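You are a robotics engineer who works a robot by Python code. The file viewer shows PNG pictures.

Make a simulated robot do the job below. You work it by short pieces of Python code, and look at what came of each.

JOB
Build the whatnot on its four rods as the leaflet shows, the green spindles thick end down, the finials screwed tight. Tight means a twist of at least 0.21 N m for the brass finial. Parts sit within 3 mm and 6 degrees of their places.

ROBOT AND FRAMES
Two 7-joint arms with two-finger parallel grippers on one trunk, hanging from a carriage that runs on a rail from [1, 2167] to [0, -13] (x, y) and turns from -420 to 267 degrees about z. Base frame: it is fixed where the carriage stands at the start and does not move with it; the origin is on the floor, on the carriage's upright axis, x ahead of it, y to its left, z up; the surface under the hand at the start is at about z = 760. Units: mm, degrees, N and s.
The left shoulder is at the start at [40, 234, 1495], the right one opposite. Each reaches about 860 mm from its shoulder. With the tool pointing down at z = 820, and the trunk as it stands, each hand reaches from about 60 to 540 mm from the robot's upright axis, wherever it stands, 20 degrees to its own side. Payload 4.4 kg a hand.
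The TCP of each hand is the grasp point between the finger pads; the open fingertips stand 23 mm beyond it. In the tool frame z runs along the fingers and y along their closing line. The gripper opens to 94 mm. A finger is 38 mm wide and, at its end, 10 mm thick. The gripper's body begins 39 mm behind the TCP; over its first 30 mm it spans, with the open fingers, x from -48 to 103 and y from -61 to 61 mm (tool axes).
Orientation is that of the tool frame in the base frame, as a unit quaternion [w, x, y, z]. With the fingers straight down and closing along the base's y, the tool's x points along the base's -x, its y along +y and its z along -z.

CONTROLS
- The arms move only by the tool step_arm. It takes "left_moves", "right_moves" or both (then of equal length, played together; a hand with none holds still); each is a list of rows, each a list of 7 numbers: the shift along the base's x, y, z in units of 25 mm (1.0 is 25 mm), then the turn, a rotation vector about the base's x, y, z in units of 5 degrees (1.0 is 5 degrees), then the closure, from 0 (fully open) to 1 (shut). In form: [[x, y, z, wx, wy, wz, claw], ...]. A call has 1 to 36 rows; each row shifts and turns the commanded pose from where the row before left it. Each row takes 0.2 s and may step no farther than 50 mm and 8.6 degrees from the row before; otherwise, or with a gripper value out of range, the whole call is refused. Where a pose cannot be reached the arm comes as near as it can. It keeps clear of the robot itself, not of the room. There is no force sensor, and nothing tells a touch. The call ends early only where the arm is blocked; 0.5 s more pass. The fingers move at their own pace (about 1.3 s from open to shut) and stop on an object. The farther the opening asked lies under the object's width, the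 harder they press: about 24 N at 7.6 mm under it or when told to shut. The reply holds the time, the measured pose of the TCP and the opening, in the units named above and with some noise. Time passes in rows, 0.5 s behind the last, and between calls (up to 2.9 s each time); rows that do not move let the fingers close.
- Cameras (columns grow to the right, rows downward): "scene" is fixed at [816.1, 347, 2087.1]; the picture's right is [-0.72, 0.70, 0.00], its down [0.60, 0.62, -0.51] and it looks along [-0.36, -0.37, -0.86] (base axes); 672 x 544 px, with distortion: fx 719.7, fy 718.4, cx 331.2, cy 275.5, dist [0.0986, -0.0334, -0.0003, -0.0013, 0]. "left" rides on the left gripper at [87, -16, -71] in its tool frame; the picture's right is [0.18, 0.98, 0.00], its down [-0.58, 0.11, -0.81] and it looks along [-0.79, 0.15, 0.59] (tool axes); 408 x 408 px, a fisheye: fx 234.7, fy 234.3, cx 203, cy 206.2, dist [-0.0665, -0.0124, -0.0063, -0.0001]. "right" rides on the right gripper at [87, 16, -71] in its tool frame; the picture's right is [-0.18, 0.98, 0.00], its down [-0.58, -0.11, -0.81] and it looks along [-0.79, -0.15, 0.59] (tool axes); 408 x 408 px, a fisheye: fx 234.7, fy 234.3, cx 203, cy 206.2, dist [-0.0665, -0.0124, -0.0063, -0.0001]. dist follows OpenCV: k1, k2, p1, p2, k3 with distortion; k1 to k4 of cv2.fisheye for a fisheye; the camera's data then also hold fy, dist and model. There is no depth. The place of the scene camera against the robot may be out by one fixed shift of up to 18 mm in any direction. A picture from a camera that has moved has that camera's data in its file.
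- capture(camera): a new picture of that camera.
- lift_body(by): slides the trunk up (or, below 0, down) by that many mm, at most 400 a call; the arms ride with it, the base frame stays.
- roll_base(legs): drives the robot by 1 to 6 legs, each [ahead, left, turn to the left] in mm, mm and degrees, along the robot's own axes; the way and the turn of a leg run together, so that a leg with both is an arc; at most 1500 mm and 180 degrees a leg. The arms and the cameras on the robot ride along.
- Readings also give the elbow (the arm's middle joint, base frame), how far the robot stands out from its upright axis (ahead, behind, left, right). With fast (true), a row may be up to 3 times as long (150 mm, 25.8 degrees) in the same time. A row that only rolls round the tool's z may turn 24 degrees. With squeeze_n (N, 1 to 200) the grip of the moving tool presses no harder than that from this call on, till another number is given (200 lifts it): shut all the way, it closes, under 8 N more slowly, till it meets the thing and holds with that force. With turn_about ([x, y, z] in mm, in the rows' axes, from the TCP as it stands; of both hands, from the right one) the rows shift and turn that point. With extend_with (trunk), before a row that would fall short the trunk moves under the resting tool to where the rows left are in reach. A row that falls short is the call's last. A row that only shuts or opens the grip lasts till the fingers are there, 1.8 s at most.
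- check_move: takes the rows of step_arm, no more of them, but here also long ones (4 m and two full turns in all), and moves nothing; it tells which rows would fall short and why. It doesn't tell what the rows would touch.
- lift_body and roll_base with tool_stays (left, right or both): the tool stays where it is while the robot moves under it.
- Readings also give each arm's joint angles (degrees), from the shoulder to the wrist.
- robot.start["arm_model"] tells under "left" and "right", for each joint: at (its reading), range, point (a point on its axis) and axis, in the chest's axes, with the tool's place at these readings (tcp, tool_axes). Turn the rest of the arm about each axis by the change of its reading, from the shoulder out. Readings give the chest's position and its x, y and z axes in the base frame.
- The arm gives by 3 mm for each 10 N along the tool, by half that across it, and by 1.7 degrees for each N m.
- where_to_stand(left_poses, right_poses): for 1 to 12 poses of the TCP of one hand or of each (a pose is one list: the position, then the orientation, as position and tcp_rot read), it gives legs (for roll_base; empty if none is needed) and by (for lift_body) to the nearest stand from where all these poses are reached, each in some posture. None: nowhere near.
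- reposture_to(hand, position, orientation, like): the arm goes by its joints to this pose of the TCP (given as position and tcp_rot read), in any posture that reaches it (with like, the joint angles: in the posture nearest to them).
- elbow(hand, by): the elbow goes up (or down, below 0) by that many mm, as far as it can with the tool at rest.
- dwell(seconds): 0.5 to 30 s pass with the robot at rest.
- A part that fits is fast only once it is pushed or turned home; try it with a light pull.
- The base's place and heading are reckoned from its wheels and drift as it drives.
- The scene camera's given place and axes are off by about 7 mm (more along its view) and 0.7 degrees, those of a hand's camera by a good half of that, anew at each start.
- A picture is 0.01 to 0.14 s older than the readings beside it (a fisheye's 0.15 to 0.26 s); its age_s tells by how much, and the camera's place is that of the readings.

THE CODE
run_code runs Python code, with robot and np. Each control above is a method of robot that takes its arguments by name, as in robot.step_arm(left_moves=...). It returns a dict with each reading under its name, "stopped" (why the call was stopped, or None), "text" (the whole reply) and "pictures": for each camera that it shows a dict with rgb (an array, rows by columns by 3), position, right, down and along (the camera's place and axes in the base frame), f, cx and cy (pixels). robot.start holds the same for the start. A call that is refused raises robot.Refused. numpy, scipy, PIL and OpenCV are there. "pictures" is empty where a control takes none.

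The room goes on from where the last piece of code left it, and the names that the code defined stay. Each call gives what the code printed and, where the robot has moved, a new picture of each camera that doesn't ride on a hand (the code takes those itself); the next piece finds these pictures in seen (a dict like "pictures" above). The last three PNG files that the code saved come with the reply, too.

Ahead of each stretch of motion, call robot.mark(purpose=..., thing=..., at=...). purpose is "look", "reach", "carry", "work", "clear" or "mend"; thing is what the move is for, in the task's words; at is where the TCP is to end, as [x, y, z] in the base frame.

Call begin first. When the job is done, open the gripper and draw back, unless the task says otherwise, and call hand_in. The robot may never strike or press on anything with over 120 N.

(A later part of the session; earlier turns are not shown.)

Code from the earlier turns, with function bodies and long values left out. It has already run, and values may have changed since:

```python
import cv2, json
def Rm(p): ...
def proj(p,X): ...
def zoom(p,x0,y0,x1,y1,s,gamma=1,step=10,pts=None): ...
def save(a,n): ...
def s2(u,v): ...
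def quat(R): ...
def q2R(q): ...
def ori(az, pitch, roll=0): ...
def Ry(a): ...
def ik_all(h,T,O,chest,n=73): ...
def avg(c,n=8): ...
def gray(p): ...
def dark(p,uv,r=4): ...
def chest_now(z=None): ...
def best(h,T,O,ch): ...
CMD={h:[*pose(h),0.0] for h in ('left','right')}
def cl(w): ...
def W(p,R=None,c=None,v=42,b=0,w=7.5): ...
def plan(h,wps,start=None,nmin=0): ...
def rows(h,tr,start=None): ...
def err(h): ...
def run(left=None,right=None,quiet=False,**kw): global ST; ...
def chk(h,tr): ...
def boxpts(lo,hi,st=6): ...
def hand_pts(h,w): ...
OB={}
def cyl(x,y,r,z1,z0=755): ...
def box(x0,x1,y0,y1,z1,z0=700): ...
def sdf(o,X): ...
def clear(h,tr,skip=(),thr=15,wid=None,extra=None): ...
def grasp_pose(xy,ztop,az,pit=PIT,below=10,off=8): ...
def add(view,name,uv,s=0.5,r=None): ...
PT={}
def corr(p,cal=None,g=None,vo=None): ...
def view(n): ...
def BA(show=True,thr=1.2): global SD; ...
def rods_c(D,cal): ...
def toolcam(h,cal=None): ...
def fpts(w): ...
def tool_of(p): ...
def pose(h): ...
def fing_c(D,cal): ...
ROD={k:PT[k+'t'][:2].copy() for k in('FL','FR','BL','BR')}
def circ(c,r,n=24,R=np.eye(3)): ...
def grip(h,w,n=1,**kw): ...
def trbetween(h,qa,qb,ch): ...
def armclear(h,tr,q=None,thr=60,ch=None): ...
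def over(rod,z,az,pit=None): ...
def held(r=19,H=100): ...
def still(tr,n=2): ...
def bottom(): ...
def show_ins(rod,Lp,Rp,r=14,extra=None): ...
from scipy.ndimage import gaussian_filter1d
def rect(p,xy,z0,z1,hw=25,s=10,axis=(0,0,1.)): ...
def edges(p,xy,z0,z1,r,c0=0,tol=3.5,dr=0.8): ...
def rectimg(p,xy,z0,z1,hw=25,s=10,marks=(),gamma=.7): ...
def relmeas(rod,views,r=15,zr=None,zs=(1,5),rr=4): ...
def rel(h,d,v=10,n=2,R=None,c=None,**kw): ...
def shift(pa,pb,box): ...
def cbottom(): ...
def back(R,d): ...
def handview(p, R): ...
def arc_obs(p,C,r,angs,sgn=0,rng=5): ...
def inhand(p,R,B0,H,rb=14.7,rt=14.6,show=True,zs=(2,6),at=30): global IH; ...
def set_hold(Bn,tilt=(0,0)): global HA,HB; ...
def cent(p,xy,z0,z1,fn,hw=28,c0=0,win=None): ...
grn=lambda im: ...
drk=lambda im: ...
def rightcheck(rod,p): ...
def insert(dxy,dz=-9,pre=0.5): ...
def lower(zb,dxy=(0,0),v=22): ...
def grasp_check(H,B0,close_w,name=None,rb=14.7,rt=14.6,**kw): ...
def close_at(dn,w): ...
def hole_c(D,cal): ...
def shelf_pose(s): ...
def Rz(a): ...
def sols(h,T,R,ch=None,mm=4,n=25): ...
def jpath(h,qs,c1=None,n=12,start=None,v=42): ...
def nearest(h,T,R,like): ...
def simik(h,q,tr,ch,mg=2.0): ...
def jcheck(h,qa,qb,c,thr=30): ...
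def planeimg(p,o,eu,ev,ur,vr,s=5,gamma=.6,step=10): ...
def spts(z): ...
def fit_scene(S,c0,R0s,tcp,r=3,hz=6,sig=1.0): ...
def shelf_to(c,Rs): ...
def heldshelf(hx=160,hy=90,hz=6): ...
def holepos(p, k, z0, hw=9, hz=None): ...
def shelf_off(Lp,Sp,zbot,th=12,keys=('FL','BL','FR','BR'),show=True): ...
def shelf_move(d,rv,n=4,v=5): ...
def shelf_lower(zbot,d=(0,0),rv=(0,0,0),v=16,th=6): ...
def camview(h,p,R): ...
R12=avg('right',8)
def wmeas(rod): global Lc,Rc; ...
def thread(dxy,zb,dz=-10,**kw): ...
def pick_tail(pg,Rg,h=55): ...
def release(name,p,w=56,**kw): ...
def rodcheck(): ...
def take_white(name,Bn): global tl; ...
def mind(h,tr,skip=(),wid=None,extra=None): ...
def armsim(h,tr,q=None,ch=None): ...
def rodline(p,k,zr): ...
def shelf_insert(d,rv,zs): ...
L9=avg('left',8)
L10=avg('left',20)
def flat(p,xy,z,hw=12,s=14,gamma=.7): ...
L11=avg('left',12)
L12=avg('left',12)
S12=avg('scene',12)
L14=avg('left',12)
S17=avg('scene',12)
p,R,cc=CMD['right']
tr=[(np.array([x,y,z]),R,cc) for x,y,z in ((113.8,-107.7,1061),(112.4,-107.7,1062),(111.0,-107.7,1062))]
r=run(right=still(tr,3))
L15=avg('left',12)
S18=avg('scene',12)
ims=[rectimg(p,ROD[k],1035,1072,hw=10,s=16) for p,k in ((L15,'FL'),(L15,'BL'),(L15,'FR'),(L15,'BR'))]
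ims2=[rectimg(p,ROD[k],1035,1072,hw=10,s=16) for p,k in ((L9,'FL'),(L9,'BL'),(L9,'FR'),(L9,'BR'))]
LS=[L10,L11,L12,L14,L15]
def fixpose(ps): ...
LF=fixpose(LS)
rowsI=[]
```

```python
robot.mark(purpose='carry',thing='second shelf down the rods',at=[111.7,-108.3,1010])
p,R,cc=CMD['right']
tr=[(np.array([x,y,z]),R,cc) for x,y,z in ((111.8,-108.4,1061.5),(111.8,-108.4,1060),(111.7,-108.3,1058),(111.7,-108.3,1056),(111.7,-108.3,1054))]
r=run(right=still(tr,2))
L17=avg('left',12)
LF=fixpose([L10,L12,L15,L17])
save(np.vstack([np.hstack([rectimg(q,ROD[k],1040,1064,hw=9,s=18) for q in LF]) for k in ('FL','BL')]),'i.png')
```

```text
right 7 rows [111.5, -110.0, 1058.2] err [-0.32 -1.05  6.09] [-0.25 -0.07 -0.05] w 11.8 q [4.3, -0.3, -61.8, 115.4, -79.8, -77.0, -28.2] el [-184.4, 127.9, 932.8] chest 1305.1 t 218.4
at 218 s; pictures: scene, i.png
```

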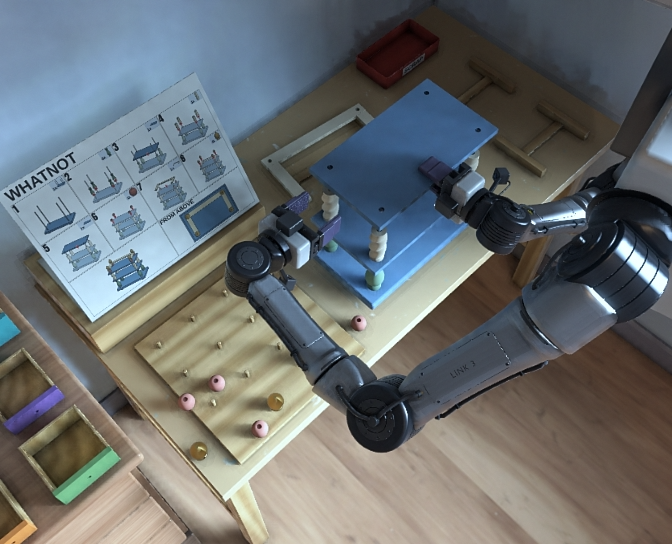

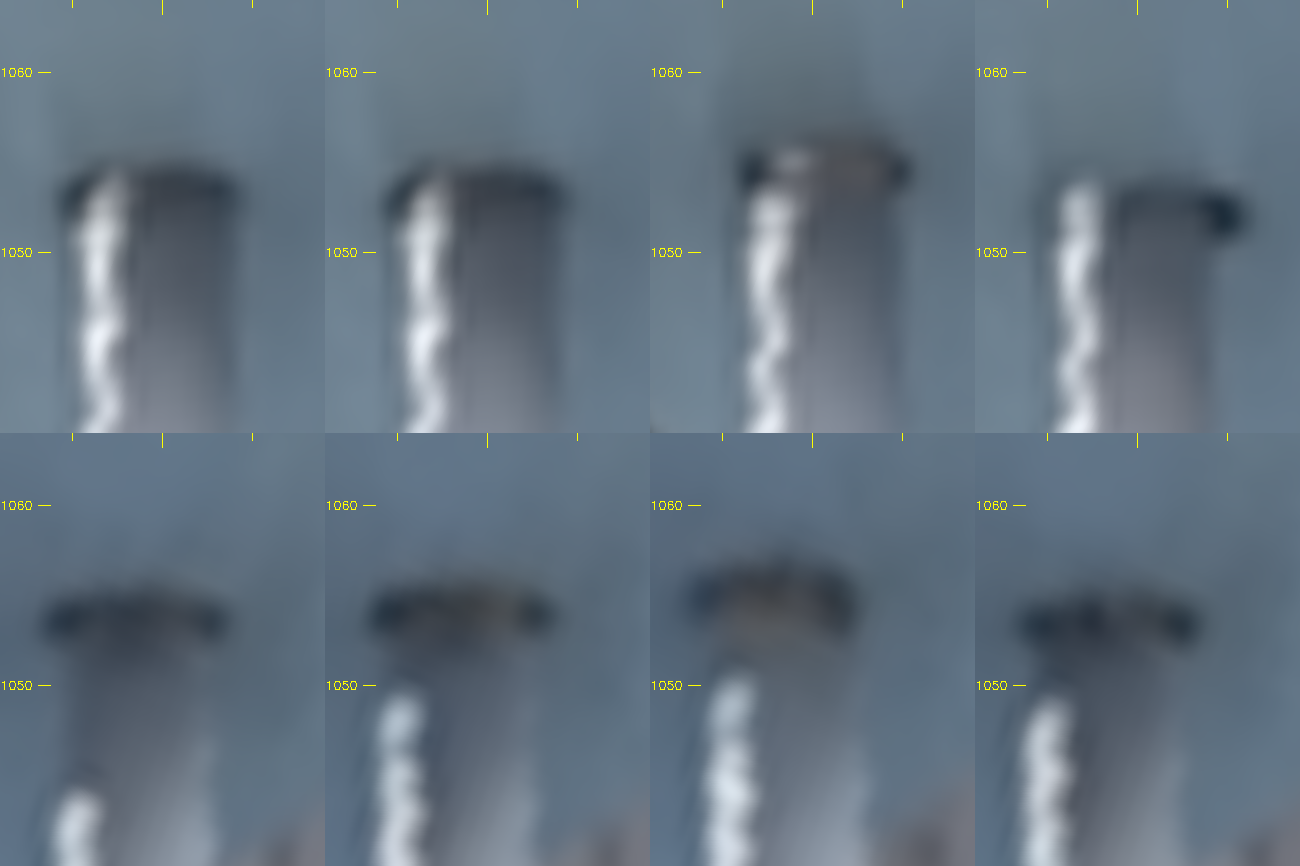

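```python
robot.mark(purpose='mend',thing='second shelf: centre its holes on the rods',at=[112.8,-107.7,1060])
p,R,cc=CMD['right']
tr=[(np.array([x,y,z]),R,cc) for x,y,z in ((111.9,-108.2,1059),(112.5,-107.9,1063),(112.8,-107.7,1065),(112.8,-107.7,1064),(112.8,-107.7,1061.5),(112.8,-107.7,1059.8))]
r=run(right=still(tr,3))
L18=avg('left',16);S19=avg('scene',16)
LF=fixpose([L10,L15,L17,L18])
save(np.vstack([np.hstack([rectimg(q,ROD[k],1040,1064,hw=9,s=18) for q in LF]) for k in ('FL','BL')]),'i.png')
def hr(q,k):
    im,us,zs,e=rect(q,ROD[k],1030,1064,hw=10,s=10); g=im.mean(2)
    bg=np.median(g[(zs>1060)]); m=zs>1049.5
    prof=np.clip(bg-g[m],0,None).max(0); idx=np.where(prof>0.5*np.percentile(prof,85))[0]
    gg=g[(zs>1034)&(zs<1043)].mean(0); hl=us[gg.argmax()]
    return (us[idx[0]]+us[idx[-1]])/2-hl-3.45,us[idx[-1]]-us[idx[0]],hl
for q in LF:
    a,b=hr(q,'FL'),hr(q,'BL'); print(np.round(a,2),np.round(b,2),np.linalg.solve([[-.28,-.96],[.41,-.91]],[a[0],b[0]]))
save(np.vstack([np.hstack([flat(S19,ROD[k],1065.5) for k in ROD]),np.hstack([flat(S18,ROD[k],1066.5) for k in ROD])]),'j.png')
```

```text
right 9 rows [111.3, -110.1, 1058.7] err [-1.03 -1.85  0.31] [ 0.19 -0.24 -0.1 ] w 11.8 q [4.2, -0.7, -61.7, 115.5, -79.5, -77.0, -28.6] el [-184.4, 134.2, 933.9] chest 1304.9 t 220.3
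[-0.65 10.6  -3.5 ] [ 0.05 11.   -5.1 ] [0.99 0.39]
[-0.3 10.5 -2.6] [-0.95 10.4  -4.9 ] [-0.99  0.6 ]
[ 0.25 12.2  -3.4 ] [ 0.25 10.8  -5.4 ] [ 0.02 -0.27]
[ 0.2 11.5 -3.2] [-0.15  9.6  -5.  ] [-0.5  -0.06]
at 220 s; pictures: scene, i.png, j.png
```

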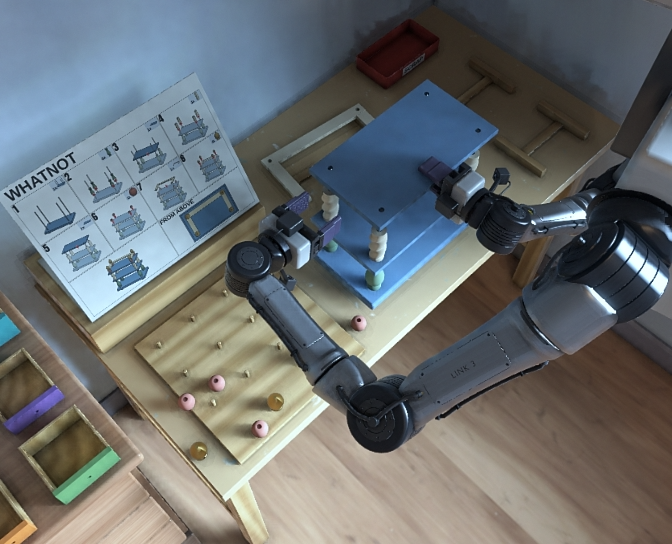

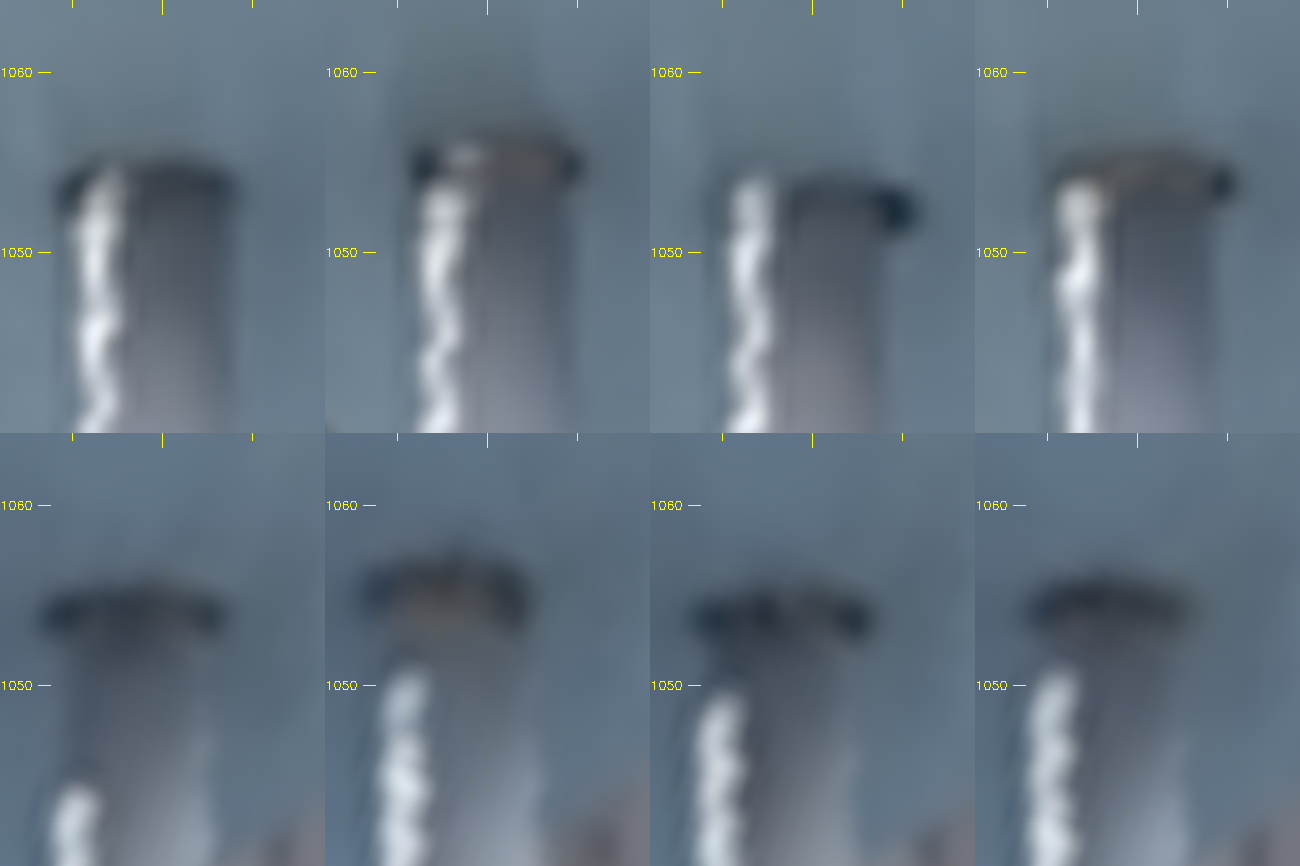

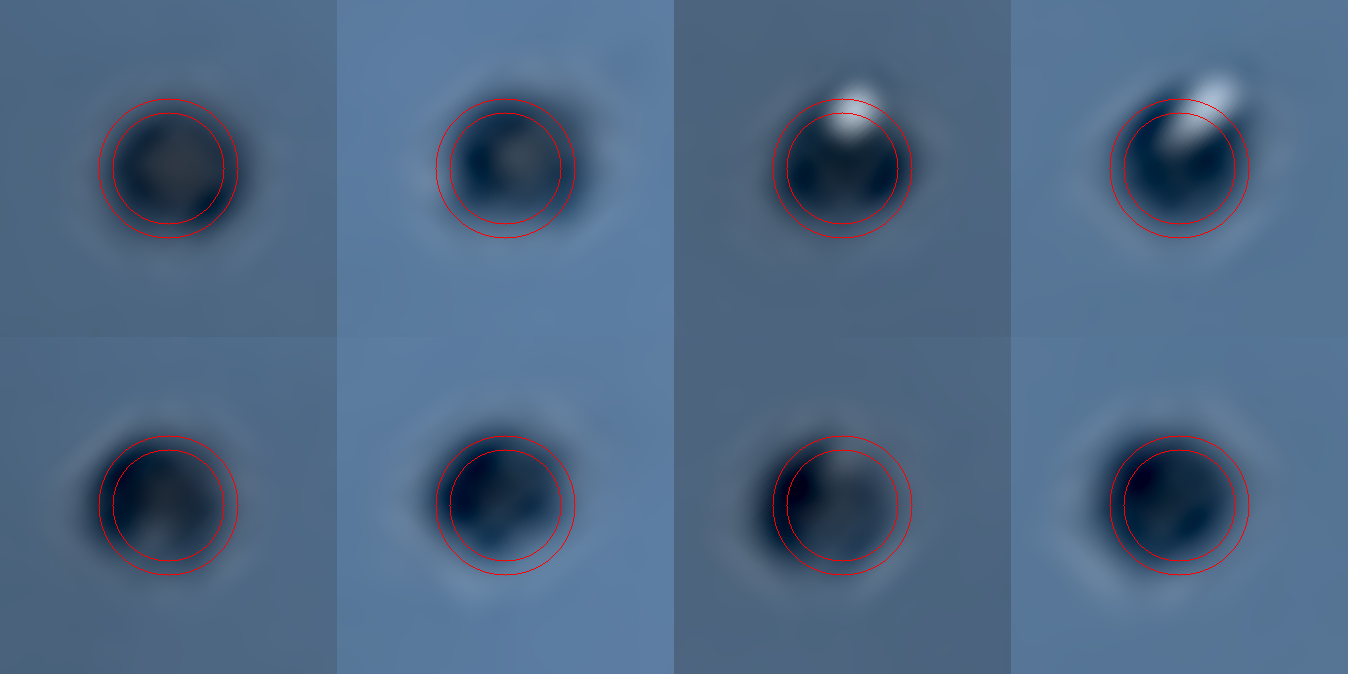

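```python
p,R,cc=CMD['right']
r=run(right=still([(p+[0.6,0.7,0],R,cc)],3))
L19=avg('left',16);S20=avg('scene',16)
LF=fixpose([L10,L17,L18,L19])
save(np.vstack([np.hstack([rectimg(q,ROD[k],1040,1064,hw=9,s=18) for q in LF]) for k in ('FL','BL','FR','BR')]),'i.png')
for q in LF:
    a,b=hr(q,'FL'),hr(q,'BL'); print(np.round(a,2),np.round(b,2),np.linalg.solve([[-.28,-.96],[.41,-.91]],[a[0],b[0]]))
save(np.vstack([np.hstack([flat(S20,ROD[k],1065) for k in ROD]),np.hstack([flat(S19,ROD[k],1065) for k in ROD])]),'j.png')
```

```text
right 4 rows [111.7, -108.1, 1060.8] err [-0.45 -0.27  1.18] [ 0.18 -0.22 -0.12] w 11.8 q [4.1, -0.8, -61.8, 115.5, -79.7, -77.1, -28.6] el [-182.9, 131.8, 933.6] chest 1304.9 t 221.2
[-0.65 10.6  -3.5 ] [-0.05 11.   -5.1 ] [0.84 0.43]
[ 0.25 12.2  -3.4 ] [ 0.25 10.8  -5.5 ] [ 0.02 -0.27]
[ 0.2 11.5 -3.2] [-0.25  9.6  -5.  ] [-0.65 -0.02]
[-0.95 10.8  -3.1 ] [-0.9 10.3 -5. ] [0.   0.99]
at 221 s; pictures: scene, i.png, j.png
```

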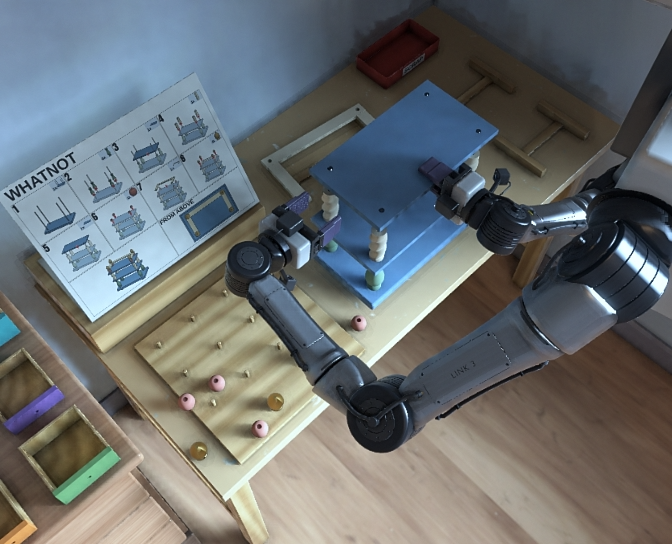

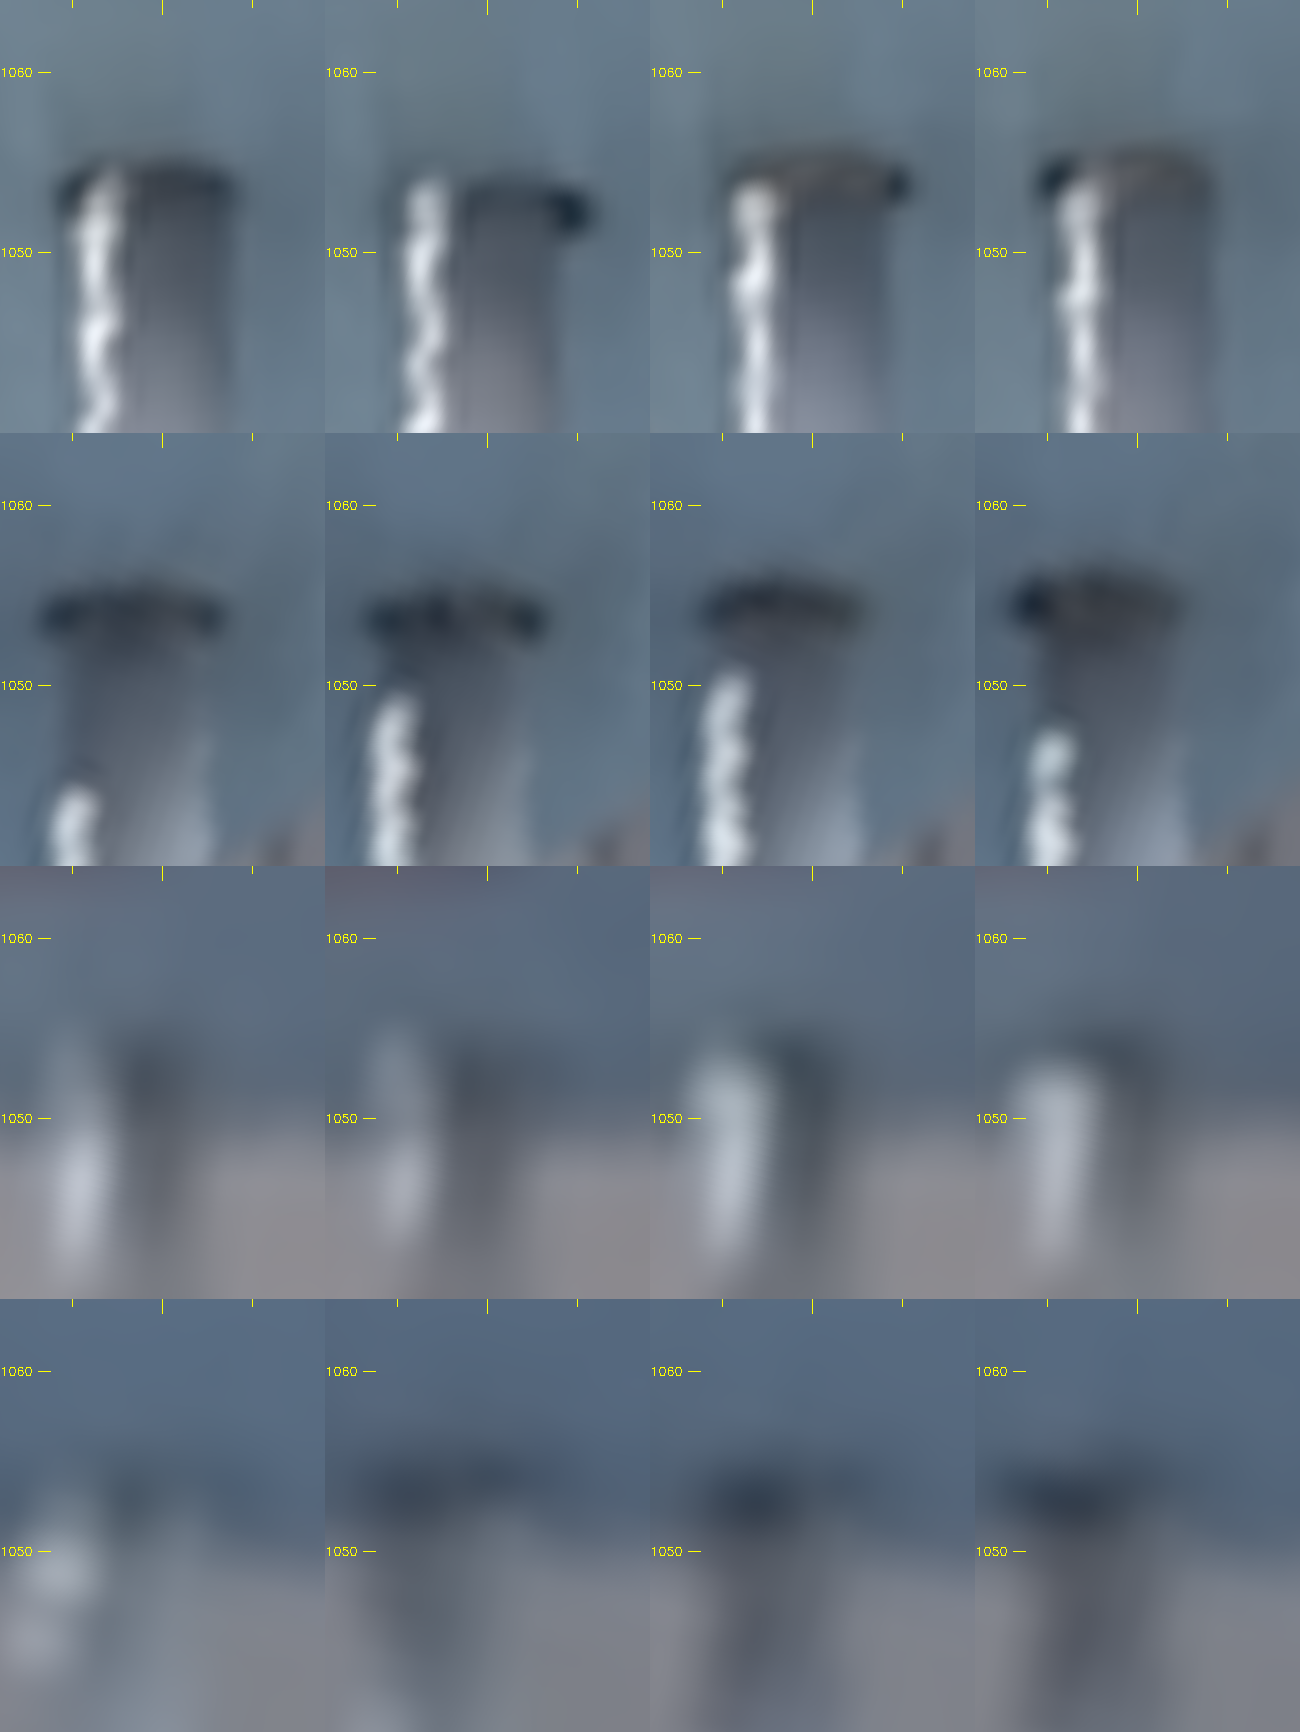

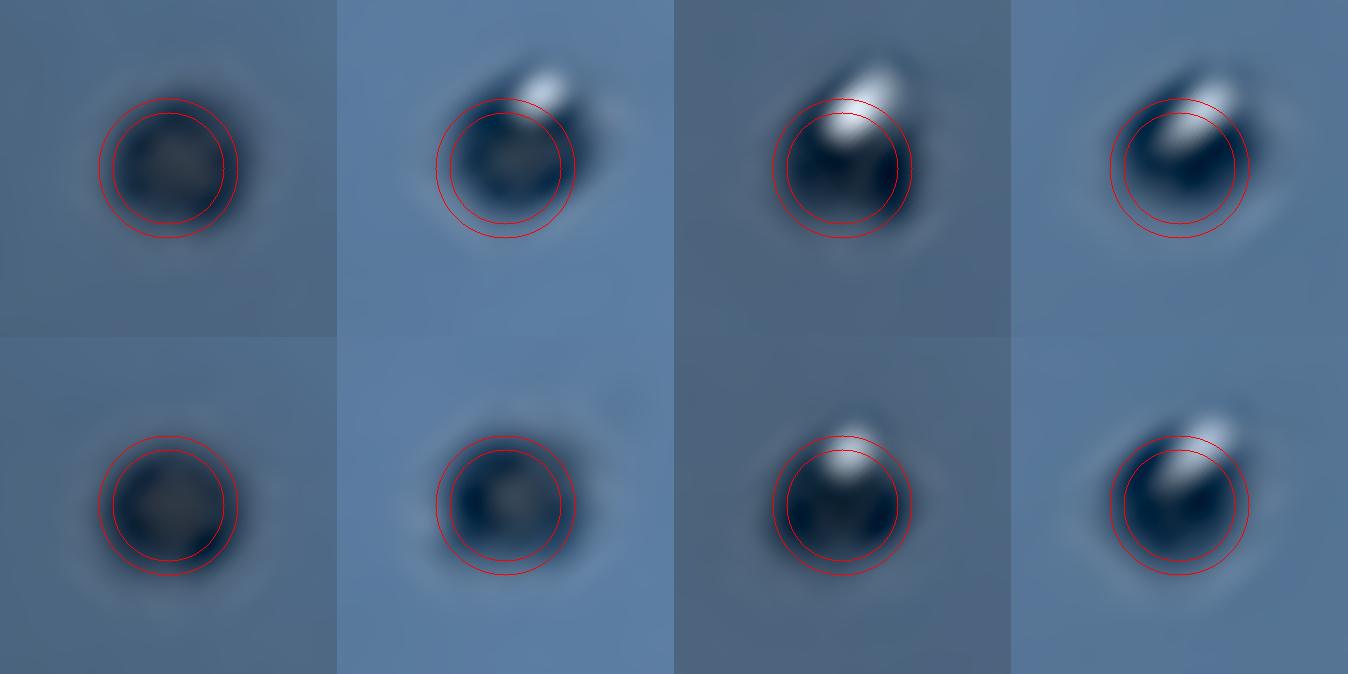

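```python
robot.mark(purpose='carry',thing='second shelf down the rods',at=[113.3,-107.5,1010])
p,R,cc=CMD['right']
tr=[(np.array([113.3,-107.5,z]),R,cc) for z in (1059.8,1059.6,1059,1058.2,1057.2,1056,1054.5)]
r=run(right=still(tr,2))
L20=avg('left',12)
LF=fixpose([L17,L18,L19,L20])
save(np.vstack([np.hstack([rectimg(q,ROD[k],1040,1064,hw=9,s=18) for q in LF]) for k in ('FL','BL')]),'i.png')
```

```text
right 9 rows [111.8, -109.4, 1055.0] err [-0.54 -0.08 -0.78] [ 0.2  -0.19 -0.12] w 11.8 q [4.0, -0.5, -61.8, 114.8, -79.9, -76.9, -27.6] el [-182.2, 131.1, 932.9] chest 1304.9 t 223.1
at 223 s; pictures: scene, i.png
```

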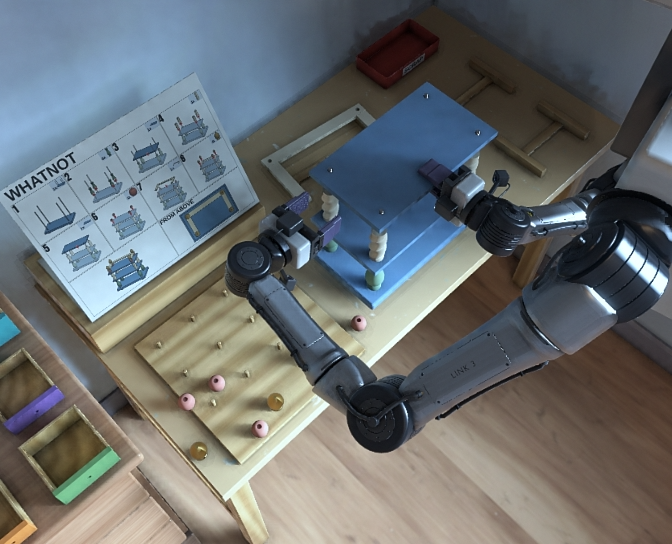

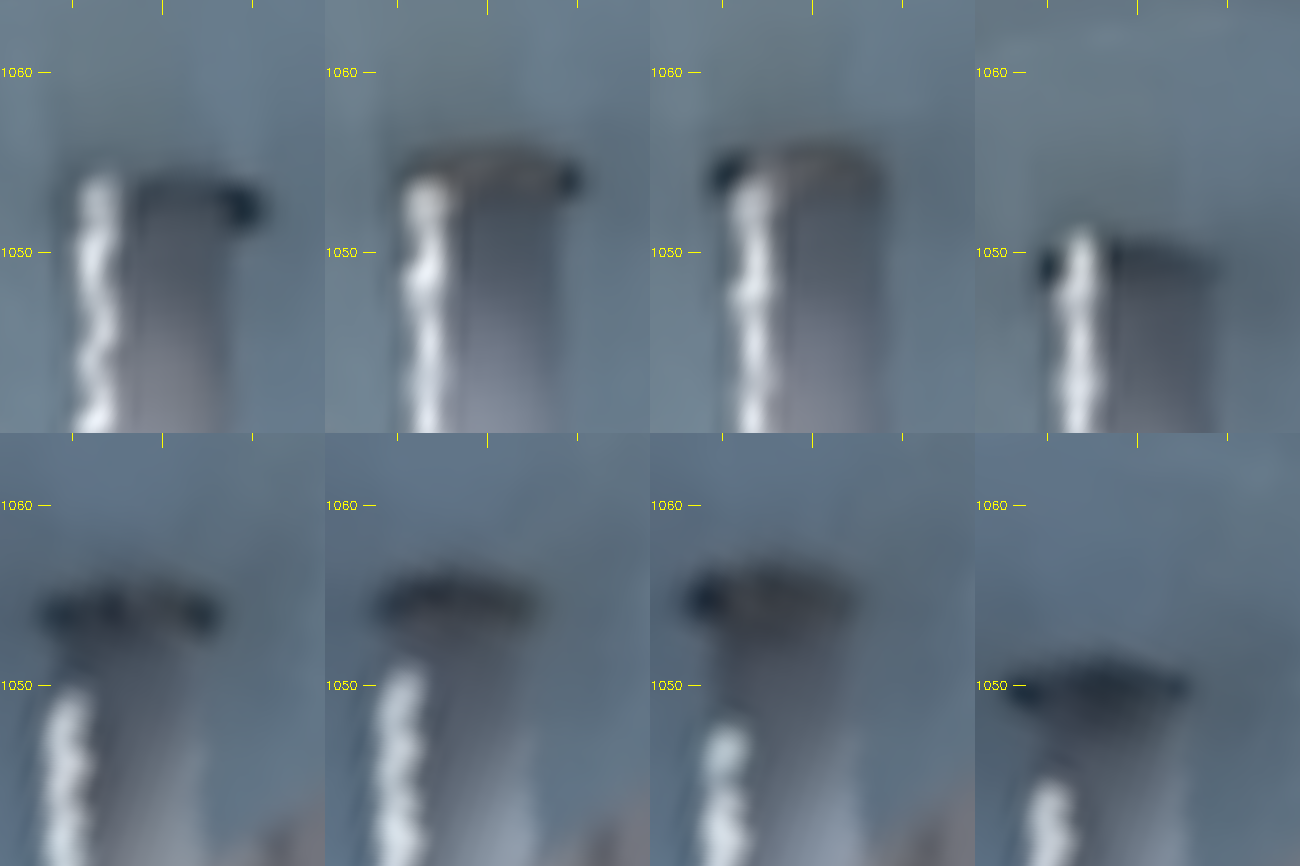

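```python
p,R,cc=CMD['right']
tr=plan('right',[W(p+[0,-0.2,-10],v=7),W(p+[0,-0.2,-38],v=12),W([p[0],p[1]-0.2,1008.3],v=5)])
r=run(right=still(tr,2))
L21=avg('left',8)
save(np.hstack([rectimg(L21,ROD[k],985,1070,hw=22,s=9) for k in ('FL','BL','FR','BR')]),'i.png')
```

```text
right 9 rows [112.0, -109.2, 1007.7] err [-0.89 -0.06  0.97] [ 0.18 -0.08 -0.11] w 11.8 q [2.7, 1.3, -62.0, 108.8, -82.2, -75.7, -19.4] el [-195.3, 136.6, 930.3] chest 1305.0 t 225.0
at 225 s; pictures: scene, i.png
```

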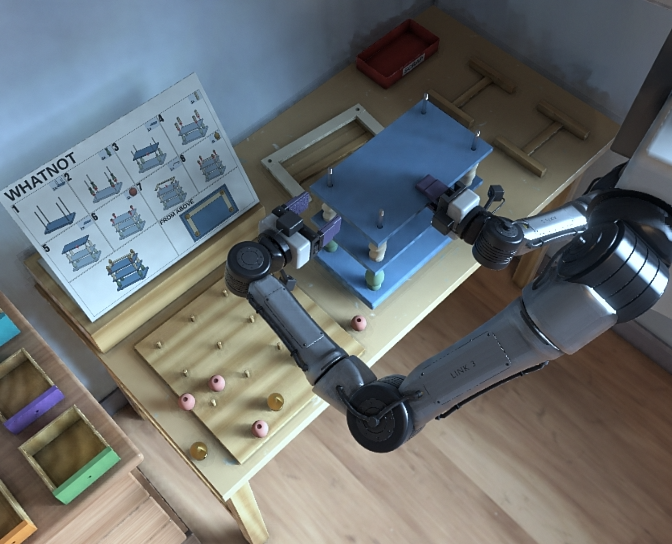

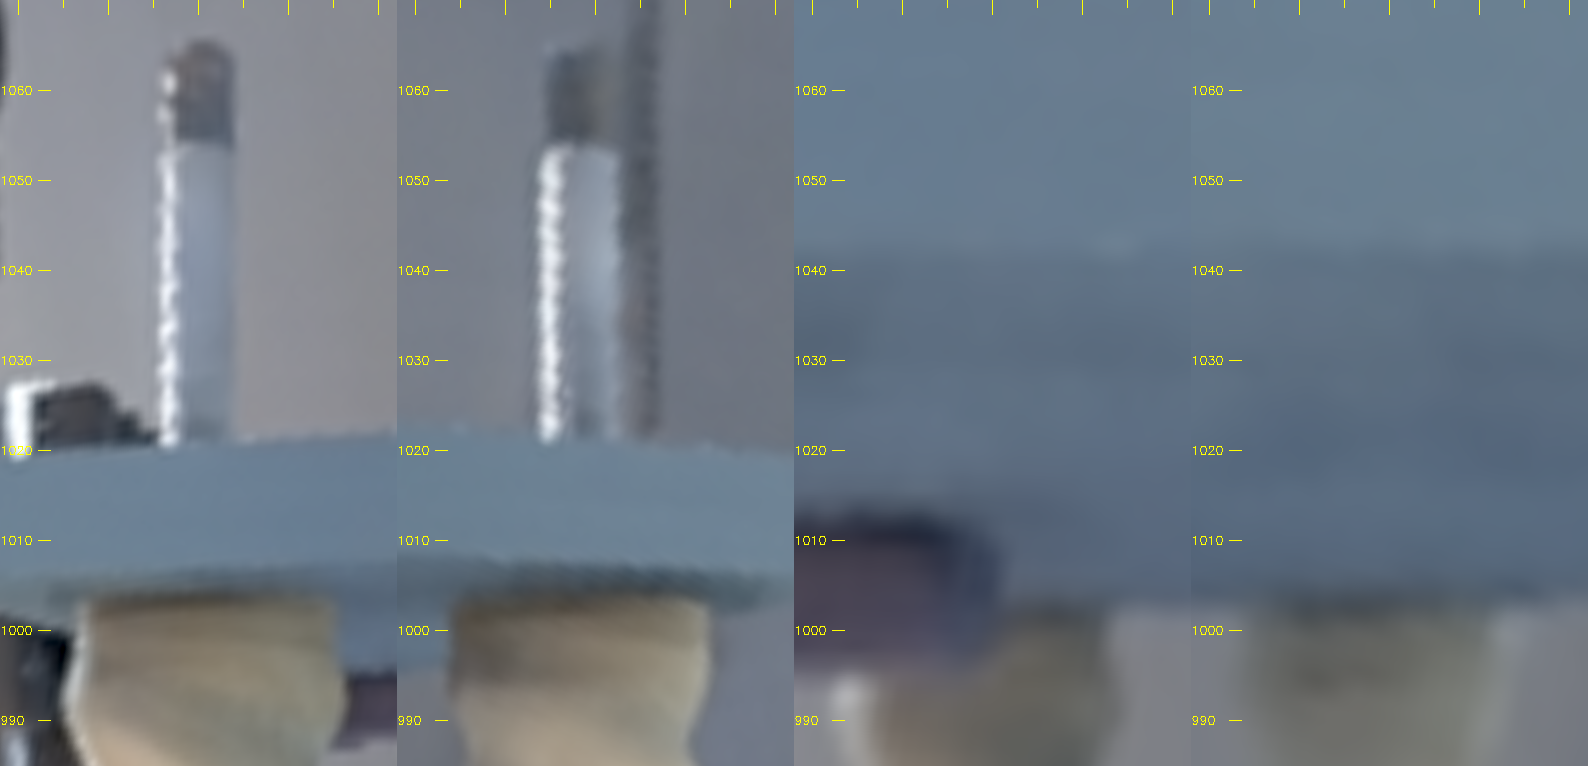

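```python
for k,v in OB.items(): print(k,v)
print(PT)
S21=avg('scene',16)
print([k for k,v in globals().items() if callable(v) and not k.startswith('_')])
save(zoom(S21,0,70,270,330,5),'a.png')
```

```text
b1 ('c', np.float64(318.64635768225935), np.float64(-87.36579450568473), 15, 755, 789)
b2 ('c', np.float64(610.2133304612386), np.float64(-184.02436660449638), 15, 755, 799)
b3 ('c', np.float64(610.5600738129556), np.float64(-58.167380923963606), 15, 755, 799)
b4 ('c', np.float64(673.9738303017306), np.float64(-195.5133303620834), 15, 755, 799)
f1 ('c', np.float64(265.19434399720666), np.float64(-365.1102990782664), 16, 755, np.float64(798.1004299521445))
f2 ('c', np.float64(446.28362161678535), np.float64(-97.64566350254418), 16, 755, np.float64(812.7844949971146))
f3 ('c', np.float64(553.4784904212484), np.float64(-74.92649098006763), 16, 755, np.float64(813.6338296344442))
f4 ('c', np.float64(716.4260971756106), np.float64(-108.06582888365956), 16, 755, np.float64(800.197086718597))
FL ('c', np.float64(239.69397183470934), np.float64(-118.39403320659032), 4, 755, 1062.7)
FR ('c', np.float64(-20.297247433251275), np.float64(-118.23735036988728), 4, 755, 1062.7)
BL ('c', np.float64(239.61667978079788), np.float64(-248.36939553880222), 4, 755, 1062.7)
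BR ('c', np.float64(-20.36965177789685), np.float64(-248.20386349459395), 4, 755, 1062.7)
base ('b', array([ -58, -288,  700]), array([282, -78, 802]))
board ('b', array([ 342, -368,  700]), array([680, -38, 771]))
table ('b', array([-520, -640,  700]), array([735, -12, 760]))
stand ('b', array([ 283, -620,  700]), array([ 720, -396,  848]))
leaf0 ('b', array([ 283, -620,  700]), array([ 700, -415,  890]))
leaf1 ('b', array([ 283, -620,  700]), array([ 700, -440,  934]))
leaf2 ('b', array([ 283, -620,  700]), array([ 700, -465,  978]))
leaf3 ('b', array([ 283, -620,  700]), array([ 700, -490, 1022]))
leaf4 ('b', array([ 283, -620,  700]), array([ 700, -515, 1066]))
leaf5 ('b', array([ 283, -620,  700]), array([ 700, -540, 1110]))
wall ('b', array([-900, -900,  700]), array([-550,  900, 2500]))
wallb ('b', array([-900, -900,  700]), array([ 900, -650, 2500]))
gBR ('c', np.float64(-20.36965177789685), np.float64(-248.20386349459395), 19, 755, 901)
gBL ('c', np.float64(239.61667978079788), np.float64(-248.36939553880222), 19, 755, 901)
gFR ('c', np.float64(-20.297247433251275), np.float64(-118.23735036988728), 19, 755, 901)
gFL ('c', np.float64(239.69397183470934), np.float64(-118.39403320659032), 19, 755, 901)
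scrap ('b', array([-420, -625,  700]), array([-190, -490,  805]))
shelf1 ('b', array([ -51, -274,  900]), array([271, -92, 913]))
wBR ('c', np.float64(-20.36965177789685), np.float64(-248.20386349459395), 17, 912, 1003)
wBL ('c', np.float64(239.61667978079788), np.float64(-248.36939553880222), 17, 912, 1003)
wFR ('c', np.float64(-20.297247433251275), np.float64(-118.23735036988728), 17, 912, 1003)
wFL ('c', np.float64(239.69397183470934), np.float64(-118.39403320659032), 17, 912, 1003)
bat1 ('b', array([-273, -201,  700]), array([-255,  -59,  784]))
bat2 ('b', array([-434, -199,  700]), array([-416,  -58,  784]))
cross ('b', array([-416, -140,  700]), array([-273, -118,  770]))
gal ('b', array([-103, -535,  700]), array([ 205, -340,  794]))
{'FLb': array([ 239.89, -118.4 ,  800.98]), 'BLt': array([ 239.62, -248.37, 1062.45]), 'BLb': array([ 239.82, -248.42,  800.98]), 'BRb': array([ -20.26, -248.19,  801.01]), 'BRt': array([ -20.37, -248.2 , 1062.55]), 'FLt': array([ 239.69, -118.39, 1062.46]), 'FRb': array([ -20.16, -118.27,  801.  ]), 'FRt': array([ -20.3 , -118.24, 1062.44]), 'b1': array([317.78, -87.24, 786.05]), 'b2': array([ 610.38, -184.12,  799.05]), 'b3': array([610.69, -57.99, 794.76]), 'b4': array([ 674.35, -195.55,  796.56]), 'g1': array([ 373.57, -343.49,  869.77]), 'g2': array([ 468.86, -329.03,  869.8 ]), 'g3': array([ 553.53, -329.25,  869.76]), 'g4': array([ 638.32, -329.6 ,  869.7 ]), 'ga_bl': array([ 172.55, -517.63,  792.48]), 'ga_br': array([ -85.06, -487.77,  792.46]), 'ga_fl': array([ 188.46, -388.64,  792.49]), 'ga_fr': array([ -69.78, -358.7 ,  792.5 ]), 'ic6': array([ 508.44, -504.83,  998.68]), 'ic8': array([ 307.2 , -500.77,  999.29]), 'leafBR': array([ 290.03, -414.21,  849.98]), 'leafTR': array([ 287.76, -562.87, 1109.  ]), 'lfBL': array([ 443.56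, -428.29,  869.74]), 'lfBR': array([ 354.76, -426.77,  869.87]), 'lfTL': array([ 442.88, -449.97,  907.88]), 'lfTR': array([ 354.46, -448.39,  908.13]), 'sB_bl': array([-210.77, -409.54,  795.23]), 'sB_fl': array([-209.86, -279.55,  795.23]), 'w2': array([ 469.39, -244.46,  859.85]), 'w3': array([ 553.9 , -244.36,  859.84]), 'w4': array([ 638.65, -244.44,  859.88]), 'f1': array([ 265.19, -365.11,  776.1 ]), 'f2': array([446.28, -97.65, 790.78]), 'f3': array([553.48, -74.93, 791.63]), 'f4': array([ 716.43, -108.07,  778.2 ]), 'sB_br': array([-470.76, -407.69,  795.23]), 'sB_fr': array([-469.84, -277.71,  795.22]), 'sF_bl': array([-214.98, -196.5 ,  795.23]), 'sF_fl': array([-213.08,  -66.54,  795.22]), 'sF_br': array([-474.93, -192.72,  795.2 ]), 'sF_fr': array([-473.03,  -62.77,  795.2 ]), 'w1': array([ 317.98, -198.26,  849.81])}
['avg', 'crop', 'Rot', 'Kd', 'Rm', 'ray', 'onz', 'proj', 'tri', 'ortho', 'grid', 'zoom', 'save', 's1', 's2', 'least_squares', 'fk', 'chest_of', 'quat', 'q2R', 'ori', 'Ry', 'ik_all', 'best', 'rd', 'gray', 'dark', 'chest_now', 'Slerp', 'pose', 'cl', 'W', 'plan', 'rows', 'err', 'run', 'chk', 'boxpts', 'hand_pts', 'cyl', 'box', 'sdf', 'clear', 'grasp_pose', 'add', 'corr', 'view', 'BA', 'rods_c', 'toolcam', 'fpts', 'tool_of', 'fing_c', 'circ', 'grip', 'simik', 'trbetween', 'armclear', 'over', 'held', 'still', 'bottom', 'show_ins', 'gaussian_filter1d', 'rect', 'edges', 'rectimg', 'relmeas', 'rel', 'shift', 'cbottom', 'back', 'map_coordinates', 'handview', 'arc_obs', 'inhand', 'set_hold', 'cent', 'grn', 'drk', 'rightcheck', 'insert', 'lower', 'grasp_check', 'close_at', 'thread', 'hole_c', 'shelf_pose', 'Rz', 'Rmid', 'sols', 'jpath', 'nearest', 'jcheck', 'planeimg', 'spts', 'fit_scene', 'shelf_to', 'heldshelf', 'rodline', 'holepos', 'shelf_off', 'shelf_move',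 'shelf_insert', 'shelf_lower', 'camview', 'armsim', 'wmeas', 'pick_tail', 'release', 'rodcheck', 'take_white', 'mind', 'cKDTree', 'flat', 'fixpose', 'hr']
at 225 s; pictures: a.png
```

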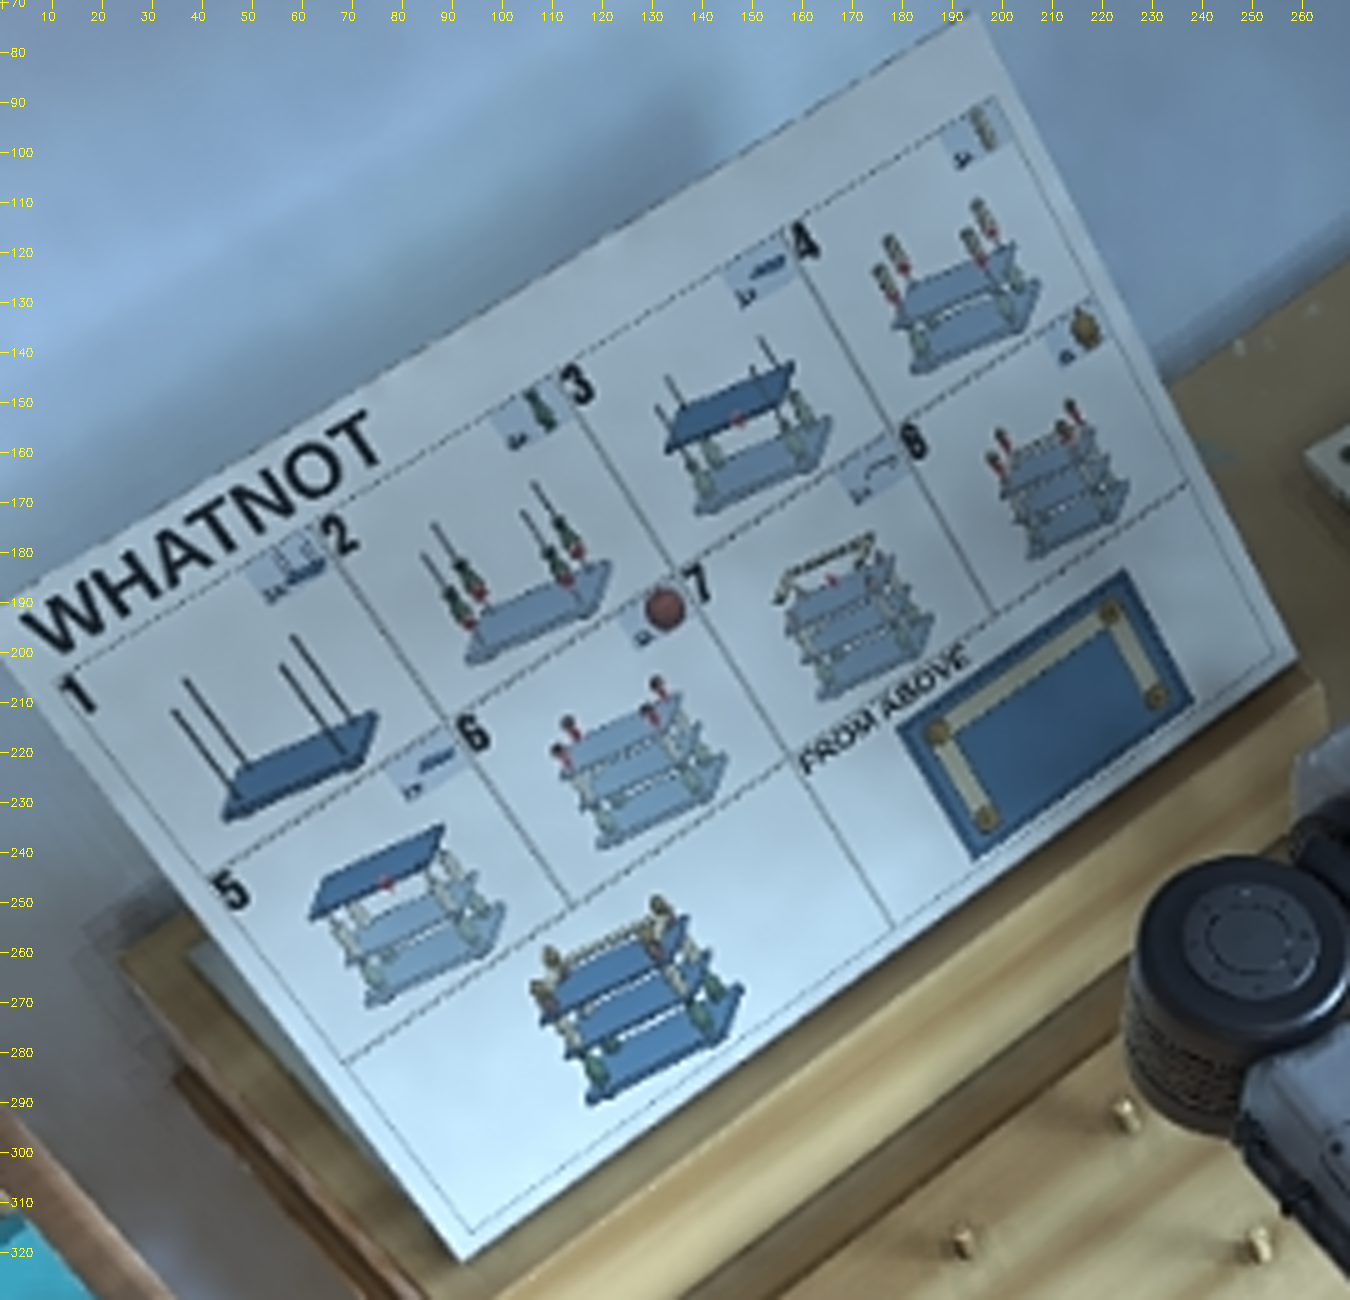

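```python
OB['shelf2']=('b',np.array([-51,-274,1002]),np.array([271,-92,1015]))
p0,R0_,c0=CMD['right']
res=[]
tips=np.array([[*ROD[k],1066] for k in ROD])
for x in (-110,-80,-50,-20,10):
  for y in (-20,10,40):
    for z in (1060,1085):
      for az in (-95,-85,-75):
        for pit in (-20,-8,5):
            R=ori(az,pit,90); p=np.array([x,y,z],float); cam=camview('right',p,R)
            d=(tips-cam['position'])@R; ang=np.degrees(np.arctan2(-d[:,0],d[:,2])); uv=proj(cam,tips); rr=np.hypot(uv[:,0]-203,uv[:,1]-206)
            if ang.max()>57 or uv[:,1].min()<12 or cam['position'][2]<1040: continue
            tr=plan('right',[W(p0+[0,45,0],b=20),W(p,R)])
            Q,E,mg,sh=armsim('right',tr)
            if sh: continue
            res.append((np.linalg.norm(d,axis=1).round(),x,y,z,az,pit,E[:,0].min().round(),mg.min().round(),cam['position'].round(),ang.round()))
res.sort(key=lambda a:a[0].sum())
for a in [a for a in res if a[6]>-420 and a[7]>3][:25]: print(a)
print(len(res))
save(zoom(R12,0,0,408,260,3,.7),'a.png')
```

```text
(array([377., 165., 441., 281.]), -20, -20, 1085, -75, -20, np.float64(-380.0), np.float64(8.0), array([-112.,   17., 1046.]), array([55., 19., 39.,  4.]))
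(array([363., 190., 442., 316.]), 10, 10, 1085, -85, -20, np.float64(-318.0), np.float64(13.0), array([ -74.,   62., 1046.]), array([56., 12., 41.,  5.]))
(array([366., 195., 447., 322.]), 10, 10, 1085, -85, -8, np.float64(-306.0), np.float64(8.0), array([ -74.,   69., 1059.]), array([54., 11., 40.,  5.]))
(array([368., 199., 450., 326.]), 10, 10, 1085, -85, 5, np.float64(-285.0), np.float64(4.0), array([ -75.,   73., 1075.]), array([54., 11., 39.,  5.]))
(array([405., 183., 465., 292.]), -50, -20, 1085, -75, -20, np.float64(-413.0), np.float64(5.0), array([-142.,   17., 1046.]), array([56., 27., 41., 10.]))
(array([369., 200., 450., 326.]), 10, 10, 1060, -85, 5, np.float64(-299.0), np.float64(7.0), array([ -75.,   73., 1050.]), array([54., 11., 40.,  5.]))
(array([392., 206., 468., 328.]), -20, 10, 1085, -85, -8, np.float64(-340.0), np.float64(5.0), array([-104.,   69., 1059.]), array([57., 19., 42., 10.]))
(array([378., 218., 464., 345.]), 10, 40, 1085, -85, -20, np.float64(-318.0), np.float64(13.0), array([ -74.,   92., 1046.]), array([52., 10., 39.,  4.]))
(array([416., 206., 483., 320.]), -50, 10, 1085, -75, -20, np.float64(-413.0), np.float64(5.0), array([-142.,   47., 1046.]), array([53., 22., 38.,  8.]))
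(array([385., 228., 472., 356.]), 10, 40, 1085, -85, 5, np.float64(-289.0), np.float64(4.0), array([ -75.,  103., 1075.]), array([50.,  9., 37.,  4.]))
(array([385., 229., 472., 356.]), 10, 40, 1060, -85, 5, np.float64(-302.0), np.float64(7.0), array([ -75.,  103., 1050.]), array([50.,  9., 37.,  4.]))
(array([404., 228., 484., 351.]), -20, 40, 1085, -85, -20, np.float64(-351.0), np.float64(10.0), array([-104.,   92., 1046.]), array([54., 17., 41.,  9.]))
(array([407., 233., 489., 358.]), -20, 40, 1085, -85, -8, np.float64(-342.0), np.float64(5.0), array([-104.,   99., 1059.]), array([53., 16., 40.,  9.]))
(array([410., 238., 493., 362.]), -20, 40, 1060, -85, 5, np.float64(-336.0), np.float64(4.0), array([-105.,  103., 1050.]), array([53., 16., 40.,  9.]))
(array([429., 231., 502., 348.]), -50, 40, 1085, -75, -20, np.float64(-412.0), np.float64(5.0), array([-142.,   77., 1046.]), array([49., 17., 36.,  6.]))
(array([429., 240., 506., 360.]), -50, 40, 1085, -85, -20, np.float64(-384.0), np.float64(7.0), array([-134.,   92., 1046.]), array([56., 24., 44., 14.]))
20
at 225 s; pictures: a.png
```

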